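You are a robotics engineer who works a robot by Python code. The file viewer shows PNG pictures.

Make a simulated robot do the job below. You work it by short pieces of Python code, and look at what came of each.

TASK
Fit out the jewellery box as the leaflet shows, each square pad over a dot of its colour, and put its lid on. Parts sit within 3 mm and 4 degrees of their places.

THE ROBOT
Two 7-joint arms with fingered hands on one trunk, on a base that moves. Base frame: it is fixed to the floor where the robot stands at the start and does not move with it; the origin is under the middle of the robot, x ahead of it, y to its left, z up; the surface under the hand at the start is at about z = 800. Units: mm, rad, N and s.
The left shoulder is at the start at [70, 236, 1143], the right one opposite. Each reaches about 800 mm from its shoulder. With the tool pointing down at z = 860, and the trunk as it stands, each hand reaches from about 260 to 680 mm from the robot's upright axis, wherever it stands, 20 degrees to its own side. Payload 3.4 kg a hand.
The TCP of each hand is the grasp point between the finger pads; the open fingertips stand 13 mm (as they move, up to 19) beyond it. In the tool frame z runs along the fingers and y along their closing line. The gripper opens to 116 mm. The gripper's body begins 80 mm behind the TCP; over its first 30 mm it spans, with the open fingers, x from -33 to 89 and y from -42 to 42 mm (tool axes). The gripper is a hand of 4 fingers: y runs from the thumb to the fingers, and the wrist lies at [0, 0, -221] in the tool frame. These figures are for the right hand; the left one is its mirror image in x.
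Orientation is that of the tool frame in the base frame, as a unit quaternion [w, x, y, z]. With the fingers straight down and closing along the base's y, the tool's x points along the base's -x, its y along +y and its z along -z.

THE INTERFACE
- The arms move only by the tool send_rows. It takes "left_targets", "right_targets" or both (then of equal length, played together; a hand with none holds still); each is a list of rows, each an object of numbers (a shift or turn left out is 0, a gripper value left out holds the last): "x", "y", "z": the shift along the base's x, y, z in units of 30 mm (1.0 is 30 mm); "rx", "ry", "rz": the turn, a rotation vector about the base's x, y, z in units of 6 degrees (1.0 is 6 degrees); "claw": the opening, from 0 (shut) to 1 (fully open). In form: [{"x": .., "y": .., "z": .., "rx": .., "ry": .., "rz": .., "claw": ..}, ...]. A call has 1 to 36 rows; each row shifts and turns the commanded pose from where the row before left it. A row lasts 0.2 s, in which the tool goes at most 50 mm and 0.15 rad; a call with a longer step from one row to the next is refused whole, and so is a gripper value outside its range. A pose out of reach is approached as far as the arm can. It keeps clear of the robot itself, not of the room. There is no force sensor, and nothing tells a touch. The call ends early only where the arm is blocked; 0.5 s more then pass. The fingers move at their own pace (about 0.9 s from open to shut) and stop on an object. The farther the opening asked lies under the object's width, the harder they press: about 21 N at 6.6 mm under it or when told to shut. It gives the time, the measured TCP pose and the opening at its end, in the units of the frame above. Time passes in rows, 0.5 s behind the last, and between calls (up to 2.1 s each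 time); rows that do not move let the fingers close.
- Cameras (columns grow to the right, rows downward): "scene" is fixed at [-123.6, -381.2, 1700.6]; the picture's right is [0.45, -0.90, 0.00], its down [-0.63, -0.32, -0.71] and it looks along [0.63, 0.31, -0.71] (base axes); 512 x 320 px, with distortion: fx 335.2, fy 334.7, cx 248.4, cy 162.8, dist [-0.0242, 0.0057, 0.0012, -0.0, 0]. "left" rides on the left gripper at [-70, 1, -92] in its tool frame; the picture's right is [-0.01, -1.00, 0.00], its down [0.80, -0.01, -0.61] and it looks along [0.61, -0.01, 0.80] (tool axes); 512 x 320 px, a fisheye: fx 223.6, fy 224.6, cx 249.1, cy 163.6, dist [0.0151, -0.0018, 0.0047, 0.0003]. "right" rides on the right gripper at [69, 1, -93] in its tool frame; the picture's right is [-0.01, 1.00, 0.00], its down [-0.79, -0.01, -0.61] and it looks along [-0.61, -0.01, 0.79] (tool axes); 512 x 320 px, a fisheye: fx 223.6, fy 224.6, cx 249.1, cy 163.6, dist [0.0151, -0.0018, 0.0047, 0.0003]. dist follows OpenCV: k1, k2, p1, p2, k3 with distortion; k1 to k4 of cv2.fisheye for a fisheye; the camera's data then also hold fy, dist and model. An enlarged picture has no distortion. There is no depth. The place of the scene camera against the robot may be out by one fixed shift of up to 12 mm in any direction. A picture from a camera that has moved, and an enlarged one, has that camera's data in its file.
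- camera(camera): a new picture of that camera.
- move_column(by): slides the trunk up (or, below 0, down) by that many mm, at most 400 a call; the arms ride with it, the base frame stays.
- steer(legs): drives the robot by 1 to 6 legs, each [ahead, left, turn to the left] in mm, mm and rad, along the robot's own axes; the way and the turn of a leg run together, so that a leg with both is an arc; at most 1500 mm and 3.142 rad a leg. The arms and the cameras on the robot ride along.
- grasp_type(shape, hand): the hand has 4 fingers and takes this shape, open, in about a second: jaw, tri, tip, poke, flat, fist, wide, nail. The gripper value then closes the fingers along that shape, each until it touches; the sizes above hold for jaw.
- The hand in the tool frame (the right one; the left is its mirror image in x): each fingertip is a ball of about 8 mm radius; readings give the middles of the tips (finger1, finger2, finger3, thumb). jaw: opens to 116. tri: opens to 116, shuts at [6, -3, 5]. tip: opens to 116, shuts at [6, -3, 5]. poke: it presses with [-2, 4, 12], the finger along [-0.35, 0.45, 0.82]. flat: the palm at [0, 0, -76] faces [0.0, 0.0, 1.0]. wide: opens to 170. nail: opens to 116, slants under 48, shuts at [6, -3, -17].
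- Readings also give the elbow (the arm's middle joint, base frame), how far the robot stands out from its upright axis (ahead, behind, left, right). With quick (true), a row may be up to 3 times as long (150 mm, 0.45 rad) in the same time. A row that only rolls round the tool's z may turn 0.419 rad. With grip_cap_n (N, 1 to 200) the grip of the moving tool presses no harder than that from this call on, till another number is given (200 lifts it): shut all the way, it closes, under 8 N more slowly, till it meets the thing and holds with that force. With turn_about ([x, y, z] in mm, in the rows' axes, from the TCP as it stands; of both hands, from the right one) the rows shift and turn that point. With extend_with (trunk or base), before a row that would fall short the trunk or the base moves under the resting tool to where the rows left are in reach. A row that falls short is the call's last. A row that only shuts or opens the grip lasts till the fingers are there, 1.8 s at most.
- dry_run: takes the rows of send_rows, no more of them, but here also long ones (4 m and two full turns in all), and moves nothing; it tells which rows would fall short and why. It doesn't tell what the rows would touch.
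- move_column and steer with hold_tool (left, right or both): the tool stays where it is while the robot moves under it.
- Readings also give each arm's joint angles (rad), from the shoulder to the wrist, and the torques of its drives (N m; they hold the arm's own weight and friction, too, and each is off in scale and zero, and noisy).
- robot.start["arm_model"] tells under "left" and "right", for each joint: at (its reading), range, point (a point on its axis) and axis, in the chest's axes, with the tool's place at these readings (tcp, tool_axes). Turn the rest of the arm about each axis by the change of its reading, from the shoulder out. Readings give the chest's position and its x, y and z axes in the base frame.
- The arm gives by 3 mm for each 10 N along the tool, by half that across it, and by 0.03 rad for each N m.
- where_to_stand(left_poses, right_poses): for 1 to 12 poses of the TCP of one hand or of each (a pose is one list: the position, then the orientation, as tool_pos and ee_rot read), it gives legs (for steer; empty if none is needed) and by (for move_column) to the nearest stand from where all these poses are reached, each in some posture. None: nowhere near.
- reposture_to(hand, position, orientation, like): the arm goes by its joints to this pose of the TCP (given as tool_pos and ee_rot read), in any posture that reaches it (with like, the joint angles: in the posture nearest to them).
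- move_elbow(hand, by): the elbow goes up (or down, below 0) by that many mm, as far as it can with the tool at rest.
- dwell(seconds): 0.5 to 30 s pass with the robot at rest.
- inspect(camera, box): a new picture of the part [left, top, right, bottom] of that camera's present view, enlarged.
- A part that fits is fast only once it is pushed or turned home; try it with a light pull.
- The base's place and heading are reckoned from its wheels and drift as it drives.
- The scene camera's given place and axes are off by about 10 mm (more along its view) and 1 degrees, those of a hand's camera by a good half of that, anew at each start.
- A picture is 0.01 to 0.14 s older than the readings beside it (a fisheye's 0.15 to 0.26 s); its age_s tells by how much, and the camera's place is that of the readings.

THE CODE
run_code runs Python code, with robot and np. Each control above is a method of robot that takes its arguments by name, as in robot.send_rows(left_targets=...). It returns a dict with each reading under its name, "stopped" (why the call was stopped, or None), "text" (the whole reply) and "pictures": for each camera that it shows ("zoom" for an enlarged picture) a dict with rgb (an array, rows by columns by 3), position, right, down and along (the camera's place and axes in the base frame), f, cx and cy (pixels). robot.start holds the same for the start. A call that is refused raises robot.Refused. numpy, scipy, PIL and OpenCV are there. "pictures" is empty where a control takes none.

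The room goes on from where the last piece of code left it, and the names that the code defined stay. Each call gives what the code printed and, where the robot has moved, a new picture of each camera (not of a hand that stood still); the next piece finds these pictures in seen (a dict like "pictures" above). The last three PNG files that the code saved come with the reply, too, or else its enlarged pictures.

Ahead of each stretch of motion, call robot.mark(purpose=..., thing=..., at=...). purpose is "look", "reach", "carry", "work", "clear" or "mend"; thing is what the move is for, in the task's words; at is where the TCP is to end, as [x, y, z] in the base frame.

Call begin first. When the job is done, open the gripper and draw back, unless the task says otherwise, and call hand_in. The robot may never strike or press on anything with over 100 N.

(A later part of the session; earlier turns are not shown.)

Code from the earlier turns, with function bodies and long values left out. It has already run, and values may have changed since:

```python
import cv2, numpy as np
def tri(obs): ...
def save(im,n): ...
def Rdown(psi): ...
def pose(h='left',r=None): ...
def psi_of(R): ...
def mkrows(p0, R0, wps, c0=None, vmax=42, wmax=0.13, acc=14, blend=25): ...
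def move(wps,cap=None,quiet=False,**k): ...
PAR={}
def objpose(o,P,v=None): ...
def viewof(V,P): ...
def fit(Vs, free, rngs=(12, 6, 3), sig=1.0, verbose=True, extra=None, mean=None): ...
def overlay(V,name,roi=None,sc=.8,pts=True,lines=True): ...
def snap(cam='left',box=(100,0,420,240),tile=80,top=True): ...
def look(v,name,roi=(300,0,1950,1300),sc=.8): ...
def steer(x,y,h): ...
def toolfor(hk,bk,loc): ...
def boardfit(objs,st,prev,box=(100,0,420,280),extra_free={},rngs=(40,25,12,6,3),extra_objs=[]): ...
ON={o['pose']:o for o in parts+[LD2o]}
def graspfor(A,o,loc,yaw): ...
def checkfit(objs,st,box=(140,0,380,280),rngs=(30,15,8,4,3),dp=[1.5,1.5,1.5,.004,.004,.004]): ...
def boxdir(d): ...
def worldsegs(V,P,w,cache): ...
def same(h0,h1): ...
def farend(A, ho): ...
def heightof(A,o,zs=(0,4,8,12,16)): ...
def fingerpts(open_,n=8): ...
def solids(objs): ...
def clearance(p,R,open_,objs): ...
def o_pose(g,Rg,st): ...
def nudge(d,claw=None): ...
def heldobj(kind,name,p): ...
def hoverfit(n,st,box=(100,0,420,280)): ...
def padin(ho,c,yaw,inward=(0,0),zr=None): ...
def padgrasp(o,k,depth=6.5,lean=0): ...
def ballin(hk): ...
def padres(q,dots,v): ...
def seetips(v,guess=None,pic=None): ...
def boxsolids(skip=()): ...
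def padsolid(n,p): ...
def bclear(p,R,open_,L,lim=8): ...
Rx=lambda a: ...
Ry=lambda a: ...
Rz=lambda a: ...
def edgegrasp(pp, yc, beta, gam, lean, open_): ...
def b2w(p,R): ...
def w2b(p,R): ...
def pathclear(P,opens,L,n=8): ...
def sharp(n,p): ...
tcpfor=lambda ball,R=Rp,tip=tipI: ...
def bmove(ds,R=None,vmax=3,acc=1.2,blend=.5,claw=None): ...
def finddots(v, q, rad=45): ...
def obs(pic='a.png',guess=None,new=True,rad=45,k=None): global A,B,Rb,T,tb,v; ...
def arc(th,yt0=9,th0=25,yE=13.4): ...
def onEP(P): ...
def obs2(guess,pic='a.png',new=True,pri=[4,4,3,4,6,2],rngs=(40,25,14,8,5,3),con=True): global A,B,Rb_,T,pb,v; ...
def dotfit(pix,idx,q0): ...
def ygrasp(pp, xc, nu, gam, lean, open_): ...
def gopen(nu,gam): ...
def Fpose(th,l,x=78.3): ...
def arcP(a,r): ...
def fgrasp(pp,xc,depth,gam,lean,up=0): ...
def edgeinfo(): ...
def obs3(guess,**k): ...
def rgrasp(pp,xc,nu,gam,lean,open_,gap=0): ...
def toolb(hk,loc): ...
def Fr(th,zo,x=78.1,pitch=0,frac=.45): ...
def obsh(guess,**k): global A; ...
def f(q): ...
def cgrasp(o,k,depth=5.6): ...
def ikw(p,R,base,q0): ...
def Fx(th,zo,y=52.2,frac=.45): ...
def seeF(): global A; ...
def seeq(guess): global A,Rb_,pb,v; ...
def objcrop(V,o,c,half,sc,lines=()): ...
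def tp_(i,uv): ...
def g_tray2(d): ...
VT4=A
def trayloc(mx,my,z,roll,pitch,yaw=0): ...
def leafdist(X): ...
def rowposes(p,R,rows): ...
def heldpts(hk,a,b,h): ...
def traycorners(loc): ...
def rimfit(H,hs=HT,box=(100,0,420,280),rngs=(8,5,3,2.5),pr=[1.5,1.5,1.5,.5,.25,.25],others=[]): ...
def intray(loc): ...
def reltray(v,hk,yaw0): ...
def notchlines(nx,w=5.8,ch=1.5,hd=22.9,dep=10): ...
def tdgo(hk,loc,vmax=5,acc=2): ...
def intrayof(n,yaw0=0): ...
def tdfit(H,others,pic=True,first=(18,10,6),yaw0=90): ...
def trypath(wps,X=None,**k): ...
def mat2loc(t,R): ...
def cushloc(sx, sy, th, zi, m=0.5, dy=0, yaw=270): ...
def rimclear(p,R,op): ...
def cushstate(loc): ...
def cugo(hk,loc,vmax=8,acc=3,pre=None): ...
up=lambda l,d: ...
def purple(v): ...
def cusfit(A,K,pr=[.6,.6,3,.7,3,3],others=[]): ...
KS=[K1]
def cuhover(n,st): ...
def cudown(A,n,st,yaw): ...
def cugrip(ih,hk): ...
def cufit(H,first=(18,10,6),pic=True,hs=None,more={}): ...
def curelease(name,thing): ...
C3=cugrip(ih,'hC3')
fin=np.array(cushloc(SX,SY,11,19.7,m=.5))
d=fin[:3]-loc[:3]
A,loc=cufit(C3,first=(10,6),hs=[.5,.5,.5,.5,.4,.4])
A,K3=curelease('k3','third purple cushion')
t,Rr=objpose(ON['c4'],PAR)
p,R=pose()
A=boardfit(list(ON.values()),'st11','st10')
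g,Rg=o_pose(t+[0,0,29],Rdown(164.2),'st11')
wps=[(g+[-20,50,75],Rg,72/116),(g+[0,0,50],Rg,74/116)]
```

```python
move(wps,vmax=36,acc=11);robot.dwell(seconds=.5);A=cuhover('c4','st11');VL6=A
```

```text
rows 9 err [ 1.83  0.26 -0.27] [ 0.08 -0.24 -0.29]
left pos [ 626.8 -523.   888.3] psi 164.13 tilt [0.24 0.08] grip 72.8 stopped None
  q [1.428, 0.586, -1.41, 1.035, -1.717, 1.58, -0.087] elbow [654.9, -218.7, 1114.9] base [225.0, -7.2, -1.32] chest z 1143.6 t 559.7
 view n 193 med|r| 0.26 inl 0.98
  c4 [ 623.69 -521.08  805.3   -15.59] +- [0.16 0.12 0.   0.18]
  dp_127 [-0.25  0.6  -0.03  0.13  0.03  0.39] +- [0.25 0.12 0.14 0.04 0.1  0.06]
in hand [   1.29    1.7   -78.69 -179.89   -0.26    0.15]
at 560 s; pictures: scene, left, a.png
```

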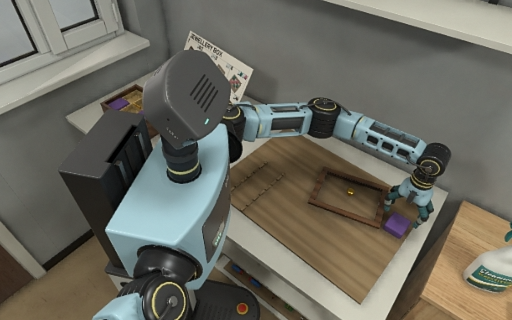

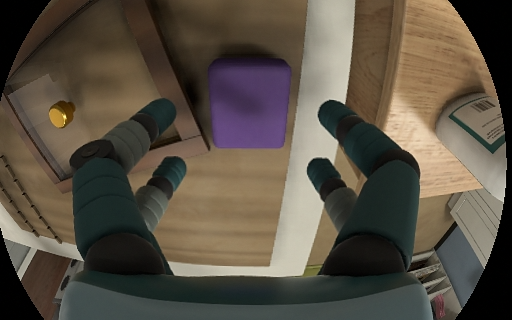

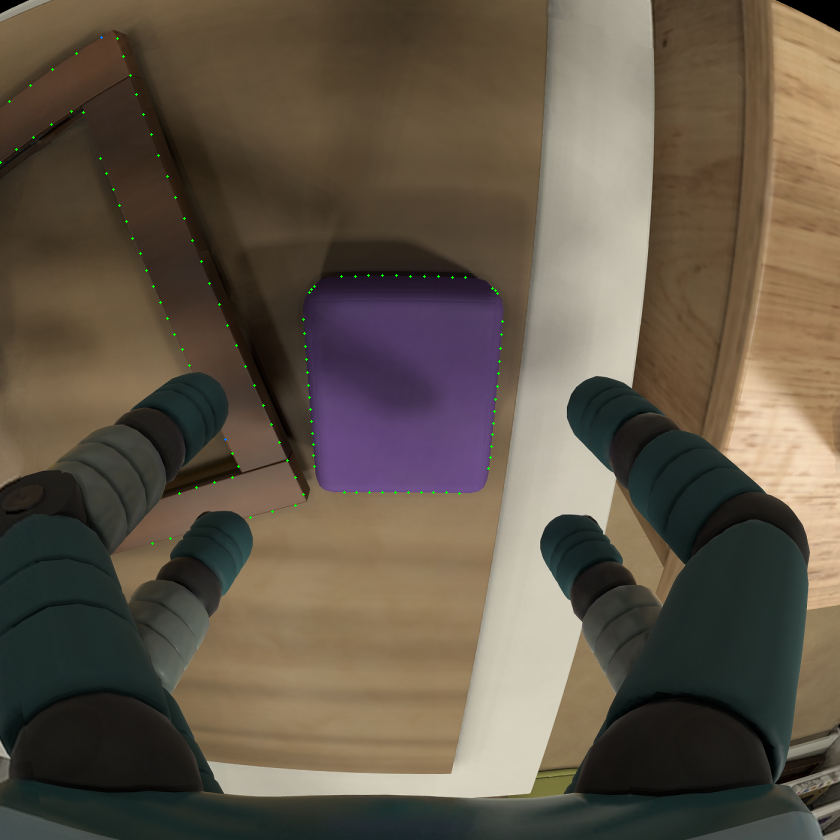

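```python
g,Rg=graspfor(A,ON['c4'],[0,0,31],180);move([(g+[0,0,15],Rg,71/116),(g,Rg,69/116)],vmax=18,acc=6,blend=8,quiet=True);robot.dwell(seconds=.5)
v=snap(box=(100,0,420,280));th=heldobj('cush','tmpc',[0,0,-31,180,0,0]);B=dict(v=purple(v),objs=[th]);fit([B],{'tmpc':[3,3,3,2,.3,.3]},rngs=(30,15,8),verbose=False)
B['v']=v;fit([B],{'tmpc':[3,3,3,2,.3,.3]},rngs=(6,3));ih=PAR['tmpc'].copy();vlow=v;look(v,'b.png',roi=(450,0,1850,1400),sc=.7)
assert np.abs(ih[:2]).max()<4.5 and abs(ih[2]+30)<4
C4=cugrip(ih,'hC4')
```

```text
rows 5 err [ 0.19 -0.1   1.4 ] [0.01 0.05 0.02]
 view n 52 med|r| 0.16 inl 1.00
  tmpc [  0.47  -0.27 -32.65 180.08  -0.02  -0.04] +- [0.08 0.08 0.11 0.14 0.25 0.23]
rows 1 err [ 1.44 -2.04 -0.15] [0. 0. 0.]
grip 54.0 [[-18.8, 35.3, 4.5], [19.5, 35.0, 5.1], [19.2, -34.8, 4.7], [-19.1, -34.6, 3.7]] [ 626.9 -525.9  838.2]
 view n 44 med|r| 0.20 inl 0.95
  hC4 [  0.02  -0.01 -27.79 180.2    0.07   0.12] +- [0.09 0.1  0.12 0.18 0.33 0.3 ]
at 565 s; pictures: scene, left, b.png, a.png
```

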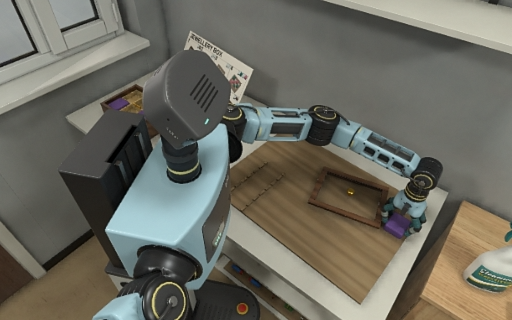

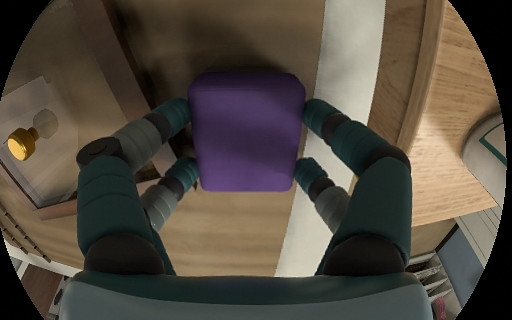

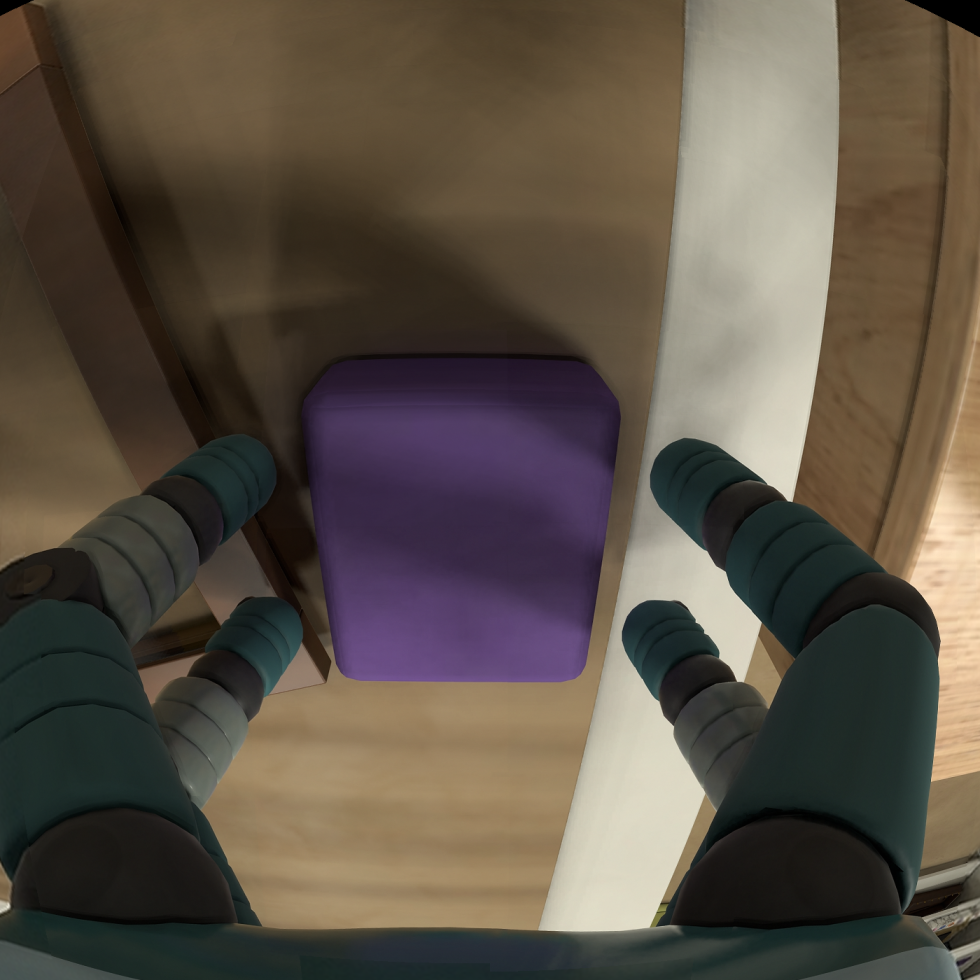

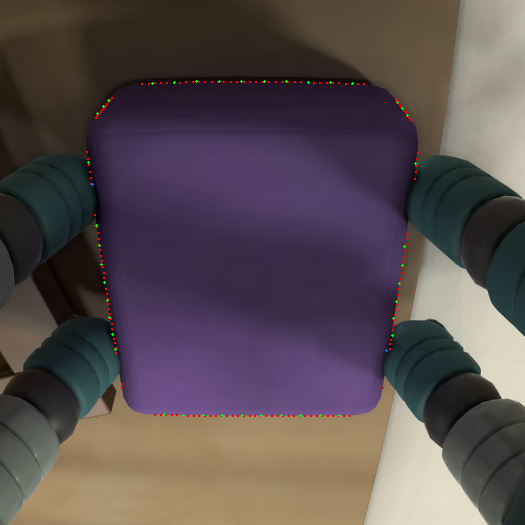

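```python
C40=ON.pop('c4')
A=checkfit([ON['lid1']],'st11',box=(0,0,260,280),rngs=(25,12,6,3),dp=[3,3,1.5,.003,.003,.006]);VL7=A
look(A['v'],'a.png',roi=(100,0,1000,1200),sc=1);im,o0=objcrop(A,ON['lid1'],[0,0,22],(110,110),4);save(im,'b.png');print(o0)
```

```text
view n 86 med|r| 0.38 inl 0.92
  dp_129 [-2.86  1.71 -0.27  0.05  0.03  0.04] +- [0.4  0.15 0.37 0.08 0.13 0.1 ]
(np.int64(132), np.int64(677))
at 565 s; pictures: a.png, b.png
```

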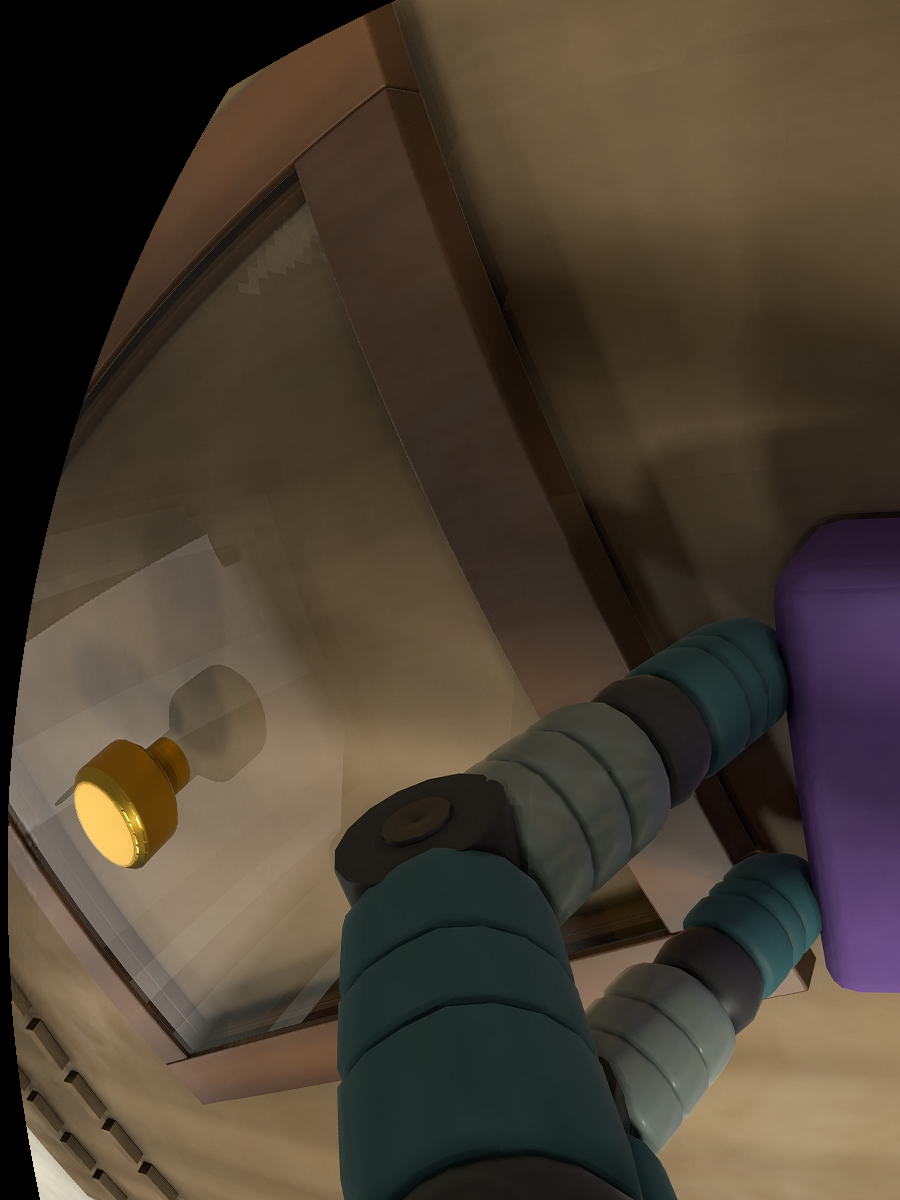

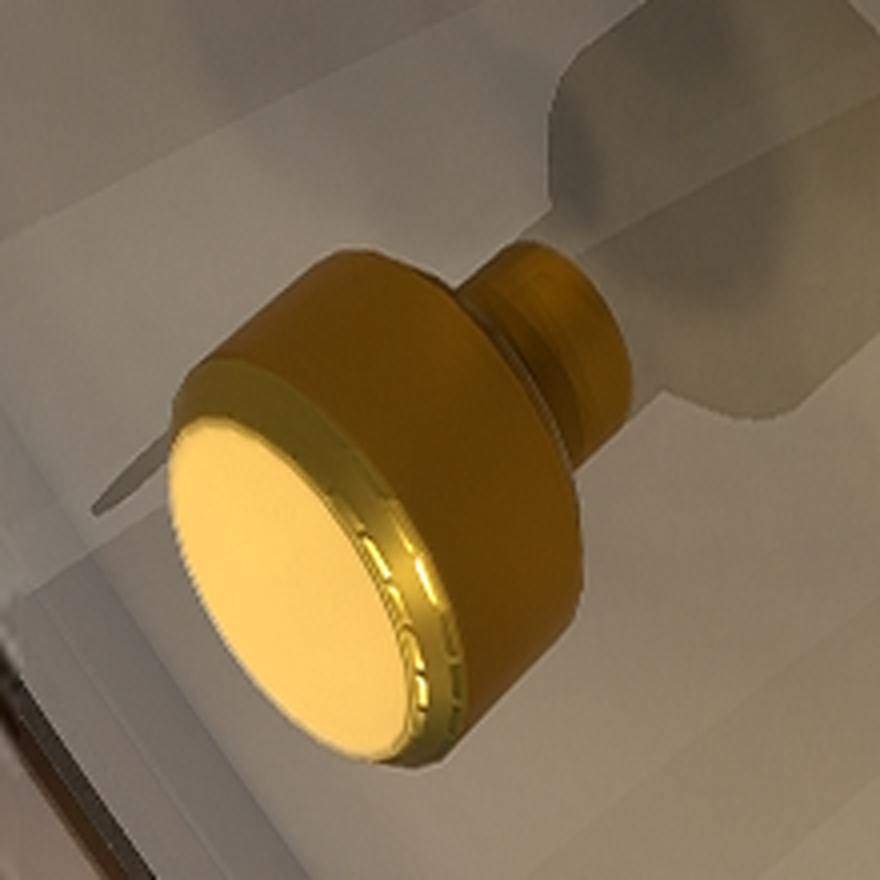

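```python
SX,SY=1,-1
gh,Rh=toolfor('hC4','box1',intray(cushloc(SX,SY,11,45,m=-7,dy=-7*SY)));print(gh,psi_of(Rh))
robot.mark(purpose='carry',thing='fourth purple cushion',at=[float(x) for x in gh-[0,0,25]])
p,R=pose();wps=[(p+[0,0,55],R),((590,-440,935),Rdown(148)),((545,-318,950),Rdown(122))];RP=trypath(wps,vmax=38,acc=10,blend=20)
move(wps,vmax=38,acc=10,blend=20,quiet=True);steer(228,22,-27)
wps=[((682,220,957),Rdown(168)),((700,420,962),Rh),(gh+[-2,-12,33],Rh),(gh,Rh)]
RP=trypath(wps,X=heldpts('hC4',70,100,29),vmax=40,acc=10,blend=20)
X=heldpts('hC4',70,59,29);print([int(((X@R_.T+p_)[:,2].min())-899) for p_,R_ in RP][-10:])
```

```text
[720.27 586.14 926.29] 169.01253281523256
11 every row is in reach
leaf 470
rows 11 err [-2.7 -0.4 -0.5] [-0.06 -0.1   0.26]
leg [-21.58  21.21   0.85]
left pos [669.6  74.4 949.4] psi 173.35 tilt [-0.11  0.01] grip 54.0 stopped None
  q [1.429, 1.166, -1.326, 2.213, -1.546, 1.695, -0.216] elbow [608.5, 372.9, 1134.0] base [228.1, 24.9, -0.429] chest z 1144.6 t 570.1
17 every row is in reach
leaf 78
[29, 30, 30, 29, 29, 28, 27, 18, 3, -5]
at 570 s; pictures: scene, right, left
```

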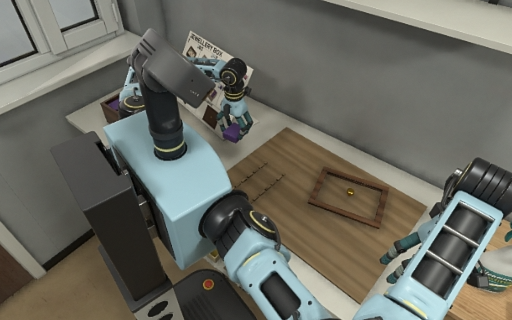

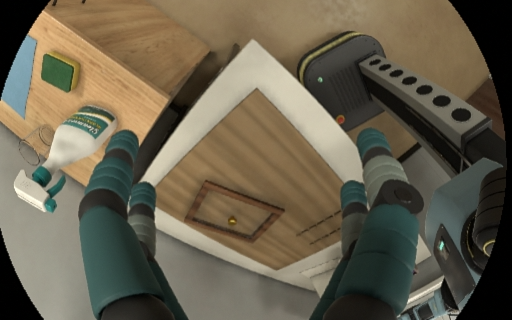

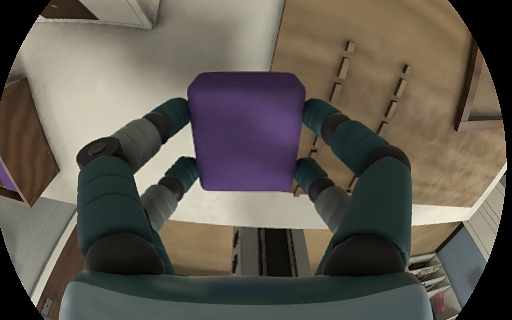

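```python
move(wps,vmax=40,acc=10,blend=20);robot.dwell(seconds=.5)
A,loc=cufit(C4,first=(40,25,12,6),more={'TDb':[.4,.3,.1,1,0,0]});print(intrayof('TDb',90))
```

```text
rows 17 err [0.43 0.16 1.11] [-0.19  0.12  0.16]
left pos [720.7 586.3 927.4] psi 169.17 tilt [ 1.89 10.26] grip 54.0 stopped None
  q [1.349, 2.016, -1.461, 1.468, -1.644, 1.436, -1.861] elbow [415.3, 483.4, 1165.2] base [228.1, 24.9, -0.429] chest z 1143.8 t 574.6
 view n 322 med|r| 0.44 inl 0.89
  box1 [679.31 534.14 813.09  79.29   0.26   0.33] +- [0.09 0.06 0.06 0.04 0.05 0.06]
  trayb [ 0.58 -0.26 45.04 -0.08  0.    0.  ] +- [0.09 0.08 0.08 0.06 0.   0.  ]
  TDb [37.01 -1.05 48.69 89.73  0.    0.  ] +- [0.07 0.09 0.1  0.06 0.   0.  ]
  hC4 [ -0.52   0.01 -27.8  180.15   0.     0.06] +- [0.09 0.11 0.12 0.17 0.38 0.32]
in tray [ 62.97 -30.73  42.43 -89.88  10.81  -0.16] {'inx_iny': [-6.6, -6.6, 15.1], 'outx_iny': [9.2, -6.7, 23.6], 'inx_outy': [-6.5, 8.1, 15.2], 'outx_outy': [9.1, 8.2, 23.8]}
rim clearance 24.641920675959504
[36.44 -0.74  3.65 -0.19  0.    0.  ]
at 575 s; pictures: scene, left, a.png
```

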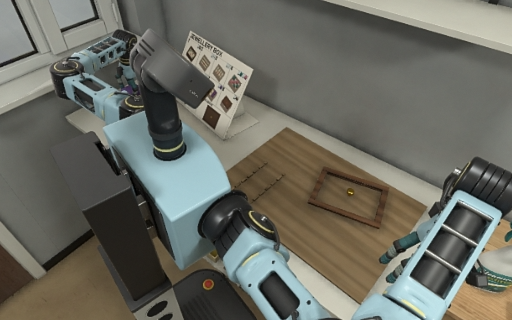

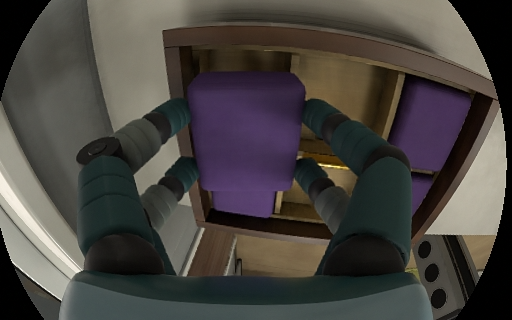

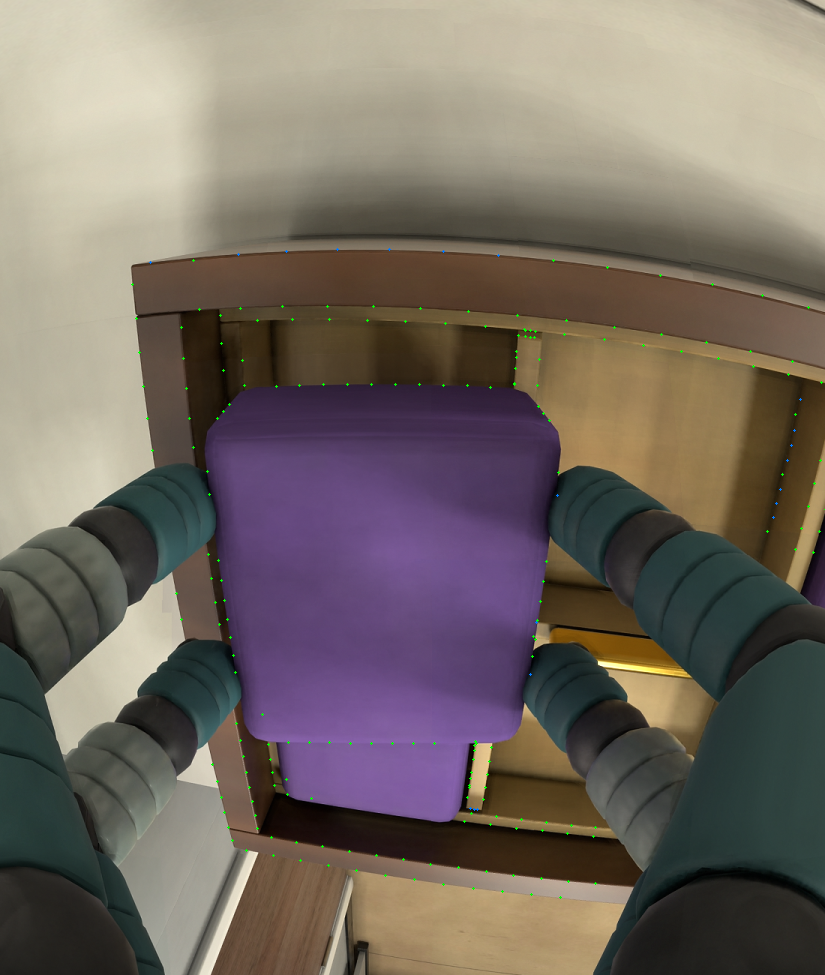

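```python
fin=np.array(cushloc(SX,SY,11.5,20.2,m=.3));print(rimclear(*toolb('hC4',intray(fin)),58.4));cugo('hC4',up(fin,8),pre=up(fin,15));A,loc=cufit(C4,first=(10,6));print(fin)
```

```text
-0.09110910982237908
rows 5 err [-1.29 -1.73 -1.28] [-0.03 -0.2   0.  ]
 view n 303 med|r| 0.51 inl 0.87
  box1 [679.28 533.85 812.45  79.18   0.22   0.22] +- [0.09 0.05 0.05 0.03 0.05 0.05]
  trayb [ 0.55 -0.04 45.06 -0.12  0.    0.  ] +- [0.1  0.09 0.08 0.06 0.   0.  ]
  hC4 [ -0.55  -0.05 -27.83 180.18   0.05   0.05] +- [0.09 0.11 0.12 0.17 0.38 0.32]
in tray [ 69.19 -37.37  25.52 -89.83  11.44  -0.17] {'inx_iny': [-0.4, 0.0, -2.1], 'outx_iny': [3.1, -0.1, 6.9], 'inx_outy': [-0.3, 1.4, -1.9], 'outx_outy': [2.9, 1.6, 7.1]}
rim clearance 7.11573790600022
[ 70.52 -38.13  18.35 -90.    11.5    0.  ]
at 577 s; pictures: scene, left, a.png
```

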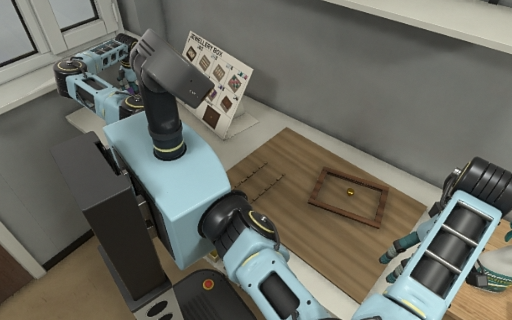

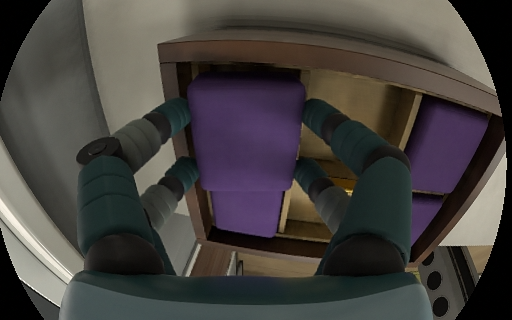

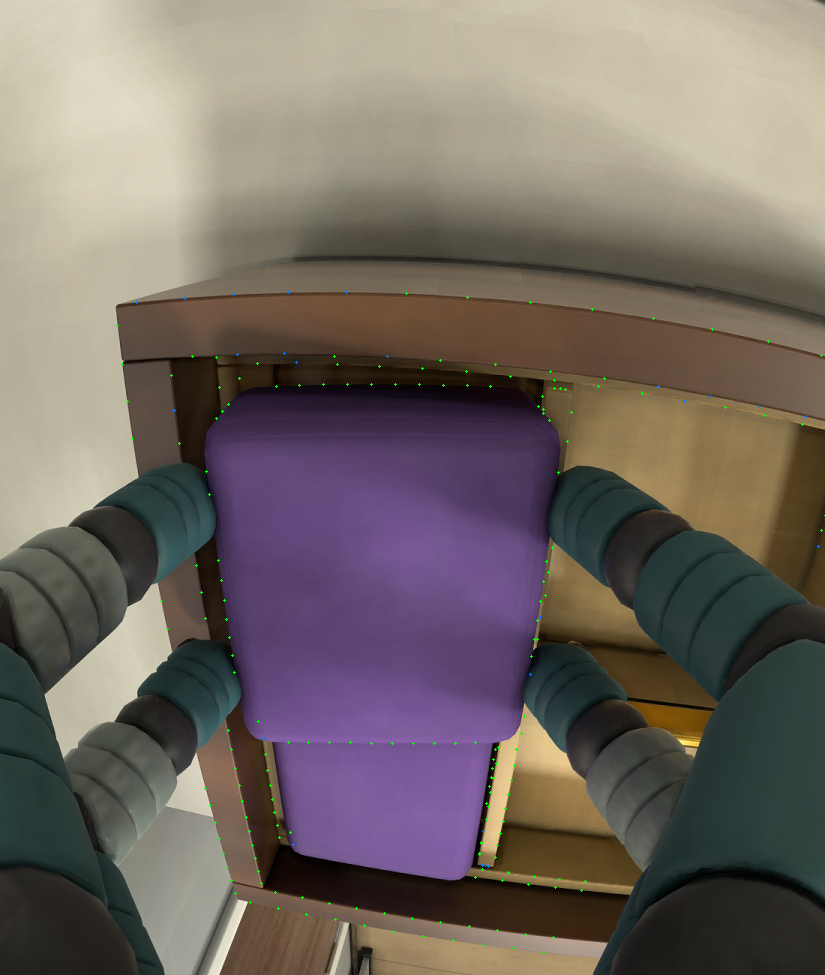

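```python
PAR['trayb'][1]=-.4;d=fin[:3]-loc[:3];d[1]-=.2;d[2]+=.3;print(d);bmove([(d[0],d[1],-1.2),(d[0],d[1],d[2])],vmax=3,acc=1.2,blend=.5);robot.dwell(seconds=.5)
A,loc=cufit(C4,first=(10,6),hs=[.5,.5,.5,.5,.4,.4],more={'trayb':[.3,.1,.1,.2,0,0]})
```

```text
[ 1.33 -0.96 -6.87]
rows 5 err [0.1  0.97 0.77] [0. 0. 0.]
 view n 302 med|r| 0.48 inl 0.86
  box1 [678.77 534.58 812.67  79.14   0.25   0.28] +- [0.09 0.05 0.05 0.03 0.04 0.05]
  trayb [ 0.56 -0.31 45.12 -0.07  0.    0.  ] +- [0.09 0.07 0.07 0.06 0.   0.  ]
  hC4 [ -0.54  -0.05 -27.81 180.17  -0.02   0.16] +- [0.08 0.09 0.11 0.17 0.29 0.27]
in tray [ 70.82 -38.6   19.26 -89.82  11.44  -0.09] {'inx_iny': [1.2, 1.3, -8.3], 'outx_iny': [1.5, 1.1, 0.7], 'inx_outy': [1.4, 0.2, -8.2], 'outx_outy': [1.3, 0.4, 0.8]}
rim clearance 0.7191216292340208
at 579 s; pictures: scene, left, a.png
```

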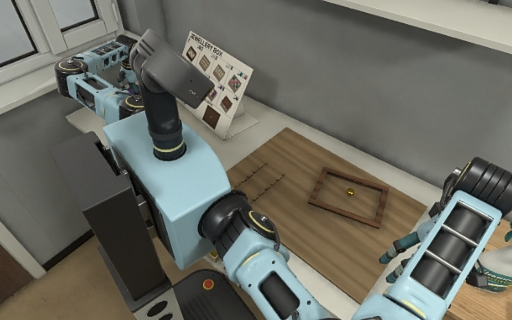

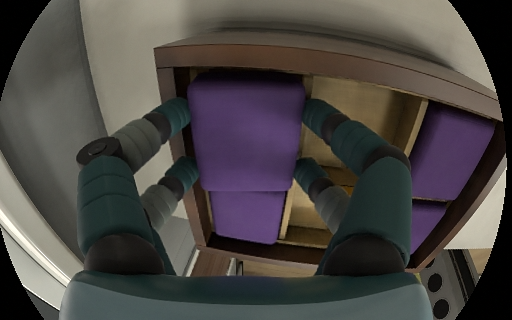

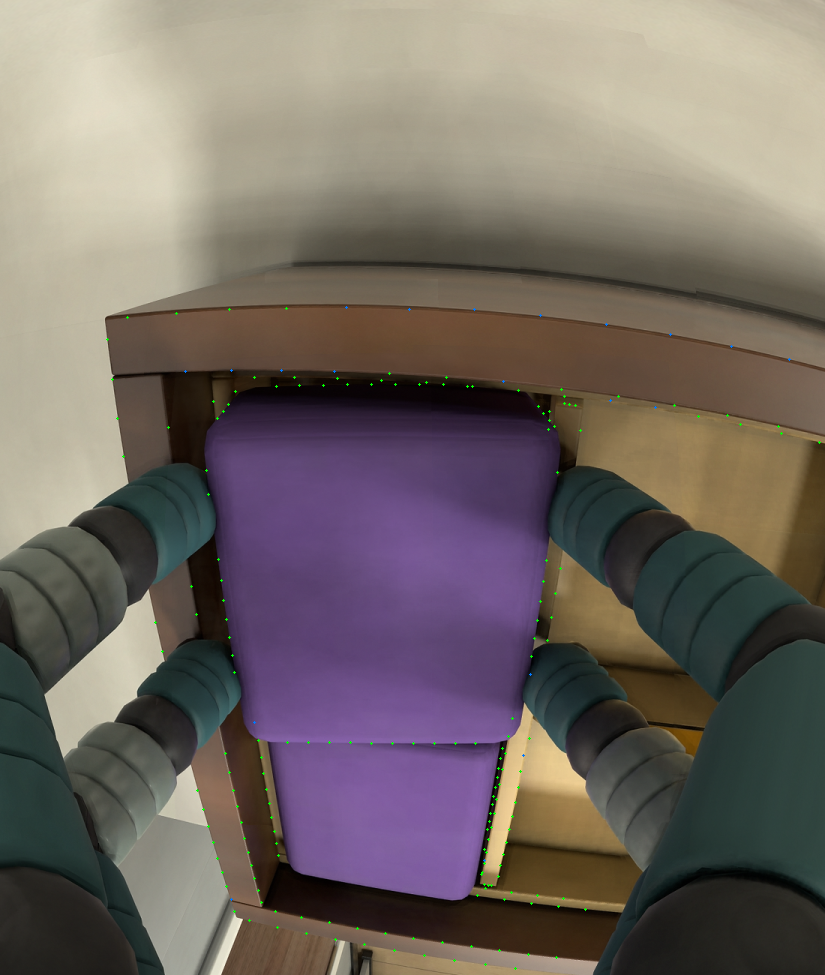

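```python
bmove([(-.1,.3,-.7)],vmax=1.5,acc=1)
A,K4=curelease('k4','fourth purple cushion')
fit([A],dict(box1=[2,2,2,1,.4,.4],TDb=[.5,.3,.3,2,0,0],trayb=[.5,.2,.1,.3,0,0]),rngs=(16,10,6,3));print(intrayof('TDb',90))
```

```text
rows 1 err [ 0.21 -0.26  0.6 ] [ 0.11 -0.01  0.  ]
grip 73.7 [[-19.3, 44.0, 5.3], [18.7, 44.2, 5.8], [19.2, -43.6, 5.2], [-18.7, -45.0, 4.8]] [728.9 592.6 901.6]
 view n 353 med|r| 0.55 inl 0.79
  box1 [678.8  535.25 811.59  79.15   0.16   0.18] +- [0.07 0.04 0.04 0.03 0.04 0.04]
 view n 41 med|r| 0.30 inl 0.90
  k4 [ 69.45 -39.11  49.08 -89.8    0.83  -0.36] +- [0.16 0.14 0.17 0.17 0.51 0.45]
[ 68.95 -38.7    3.96   0.27   0.83  -0.36]
 view n 336 med|r| 0.53 inl 0.82
  box1 [678.95 535.25 811.57  79.1    0.19   0.2 ] +- [0.09 0.06 0.05 0.04 0.04 0.05]
  TDb [37.01 -0.79 48.88 89.83  0.    0.  ] +- [0.08 0.09 0.18 0.08 0.   0.  ]
  trayb [ 0.56 -0.16 45.19  0.01  0.    0.  ] +- [0.09 0.08 0.07 0.06 0.   0.  ]
[36.44 -0.63  3.69 -0.18  0.    0.  ]
at 581 s; pictures: scene, left, a.png, b.png
```

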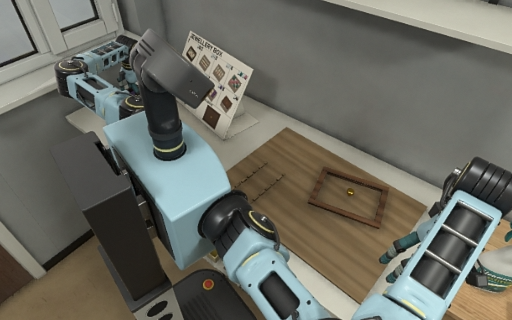

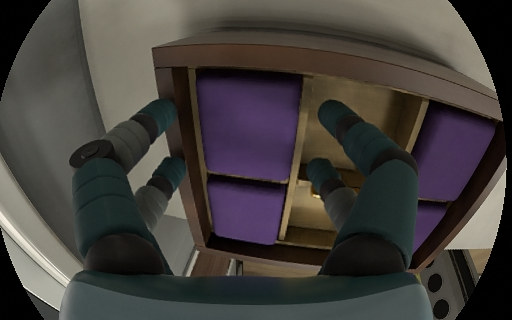

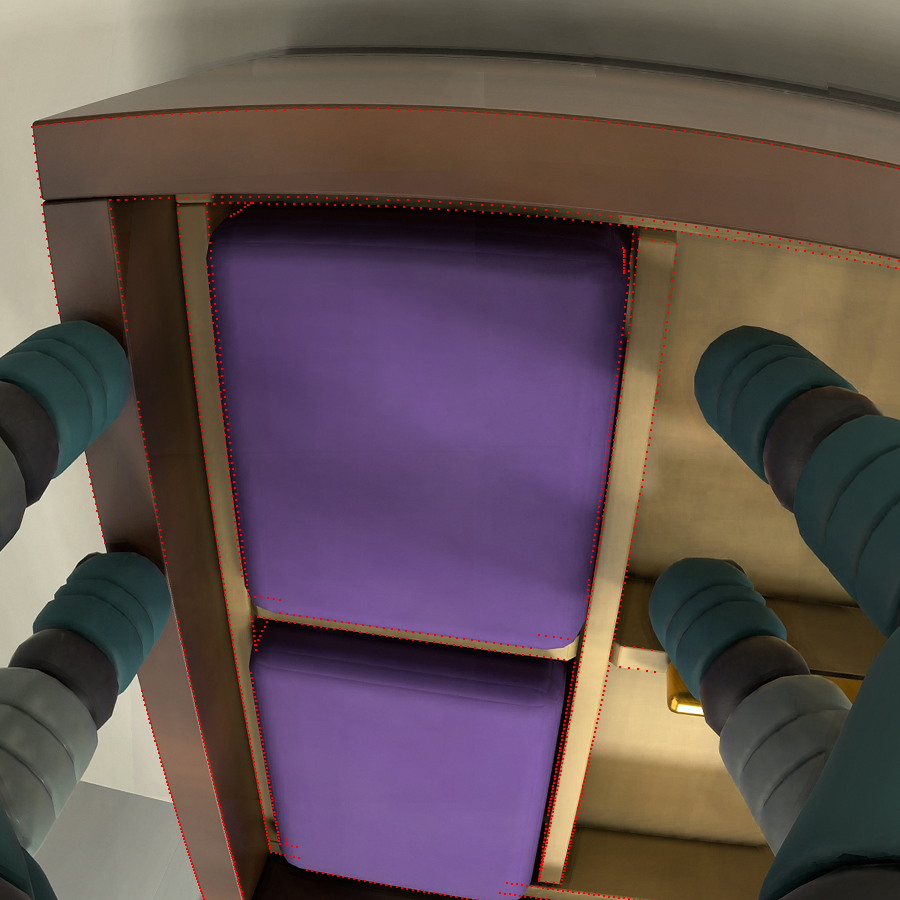

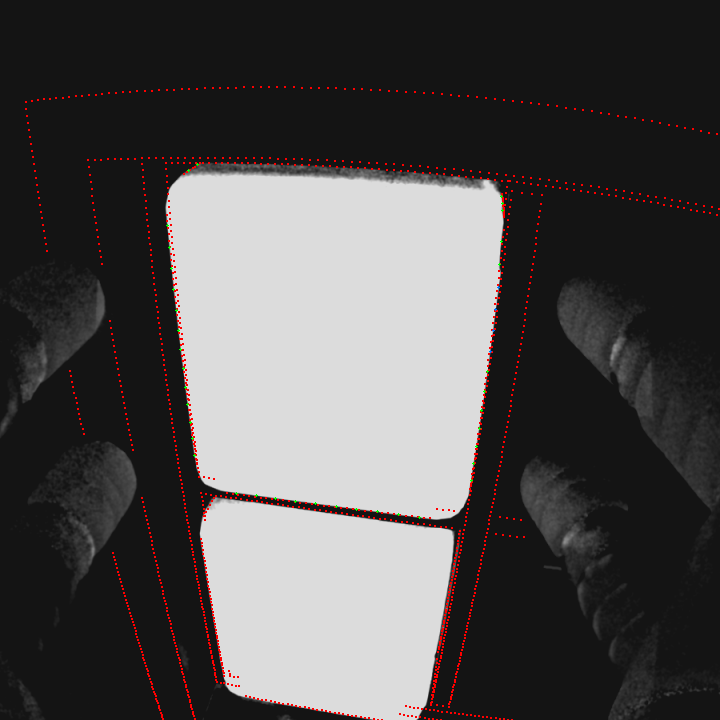

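```python
KS.append(K4);LID=ON['lid1']
def circ(r,z,n=36): a=np.linspace(0,2*np.pi,n,endpoint=False);return np.c_[r*np.cos(a),r*np.sin(a),np.full(n,z)]
t,R=objpose(LID,PAR)
obs=[(viewof(VL7,PAR),(np.array([290,588])+.5)/4-.5+[132,677]),(viewof(VT4,PAR),(np.array([408,518])+.5)/5-.5+[1030,1211])]
X,e=tri(obs);print(R.T@(X-t),e,t)
zt=(R.T@(X-t))[2]
L=[circ(9,zt),circ(11,zt-2),circ(11,zt-13),circ(5.5,zt-22)]
ims=[objcrop(V,LID,[0,0,25],(100,100),4,L)[0] for V in (VL7,VT4,VL6)];print([i.shape for i in ims]);save(np.hstack([cv2.resize(i,(660,660)) if i.shape[:2]==(800,800) else np.zeros((660,660,3),np.uint8) for i in ims]),'a.png')
L=[np.array([(x,y,z) for x,y in [(116.4*np.sign(np.cos(a))*min(1,abs(np.cos(a))/max(abs(np.sin(a)),1e-6)),90.2*np.sign(np.sin(a))*min(1,abs(np.sin(a))/max(abs(np.cos(a)),1e-6))) for a in np.linspace(0,2*np.pi,300)]]) for z in (13.85,4,-.7)]
save(np.clip(objcrop(VL7,LID,[-116,-70,8],(170,120),4,L)[0]*2.,0,255).astype(np.uint8),'b.png')
save(np.clip(objcrop(VT4,LID,[116,-80,8],(200,120),3.5,L)[0]*1.6,0,255).astype(np.uint8),'c.png')
```

```text
[-0.13 -0.21 34.67] [0.12083342006736884, 0.12083342006701735] [ 677.15 -357.2   810.27]
[(800, 800, 3), (800, 800, 3), (800, 800, 3)]
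Traceback (most recent call last):
  File "code275", line 10, in <module>
    save(np.clip(objcrop(VL7,LID,[-116,-70,8],(170,120),4,L)[0]*2.,0,255).astype(np.uint8),'b.png')
                 ~~~~~~~^^^^^^^^^^^^^^^^^^^^^^^^^^^^^^^^^^^^
  File "code191", line 13, in objcrop
    im=cv2.resize(w['rgb'][y0:y0+2*half[1],x0:x0+2*half[0]],None,fx=sc,fy=sc,interpolation=cv2.INTER_CUBIC)
cv2.error: OpenCV(4.12.0) /io/opencv/modules/imgproc/src/resize.cpp:4208: error: (-215:Assertion failed) !ssize.empty() in function 'resize'
at 581 s; pictures: a.png
```

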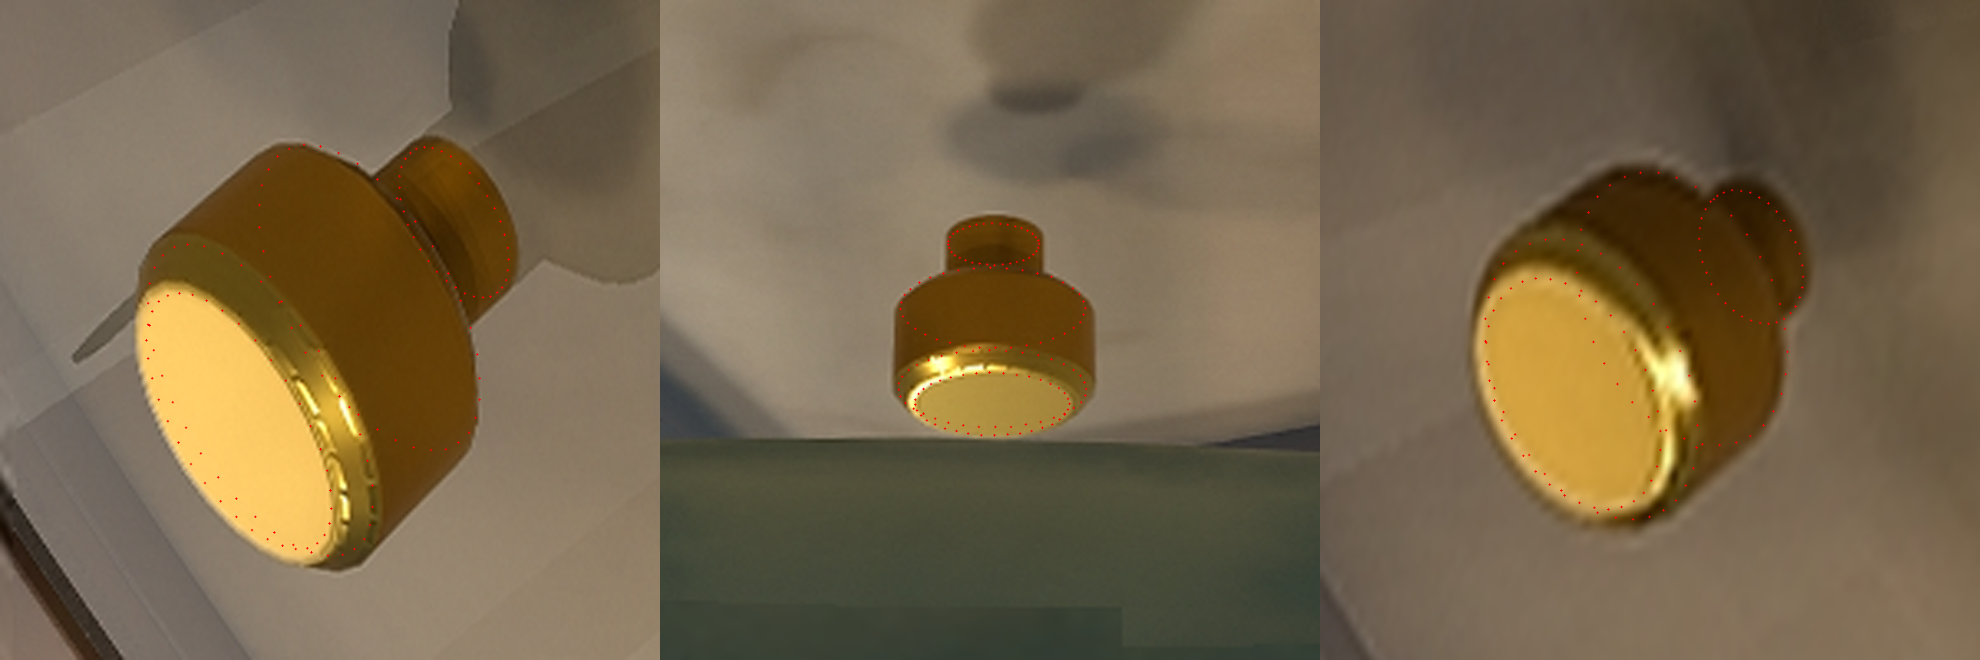

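```python
save(np.clip(objcrop(VL7,LID,[-116,-30,8],(170,150),3.5,L)[0]*2.2,0,255).astype(np.uint8),'a.png')
save(np.clip(objcrop(VT4,LID,[116,-60,8],(200,120),3.5,L)[0]*1.6,0,255).astype(np.uint8),'b.png')
save(np.clip(objcrop(VL7,LID,[-70,85,8],(130,100),5,L)[0]*2.2,0,255).astype(np.uint8),'c.png')
```

```text
at 581 s; pictures: a.png, b.png, c.png
```

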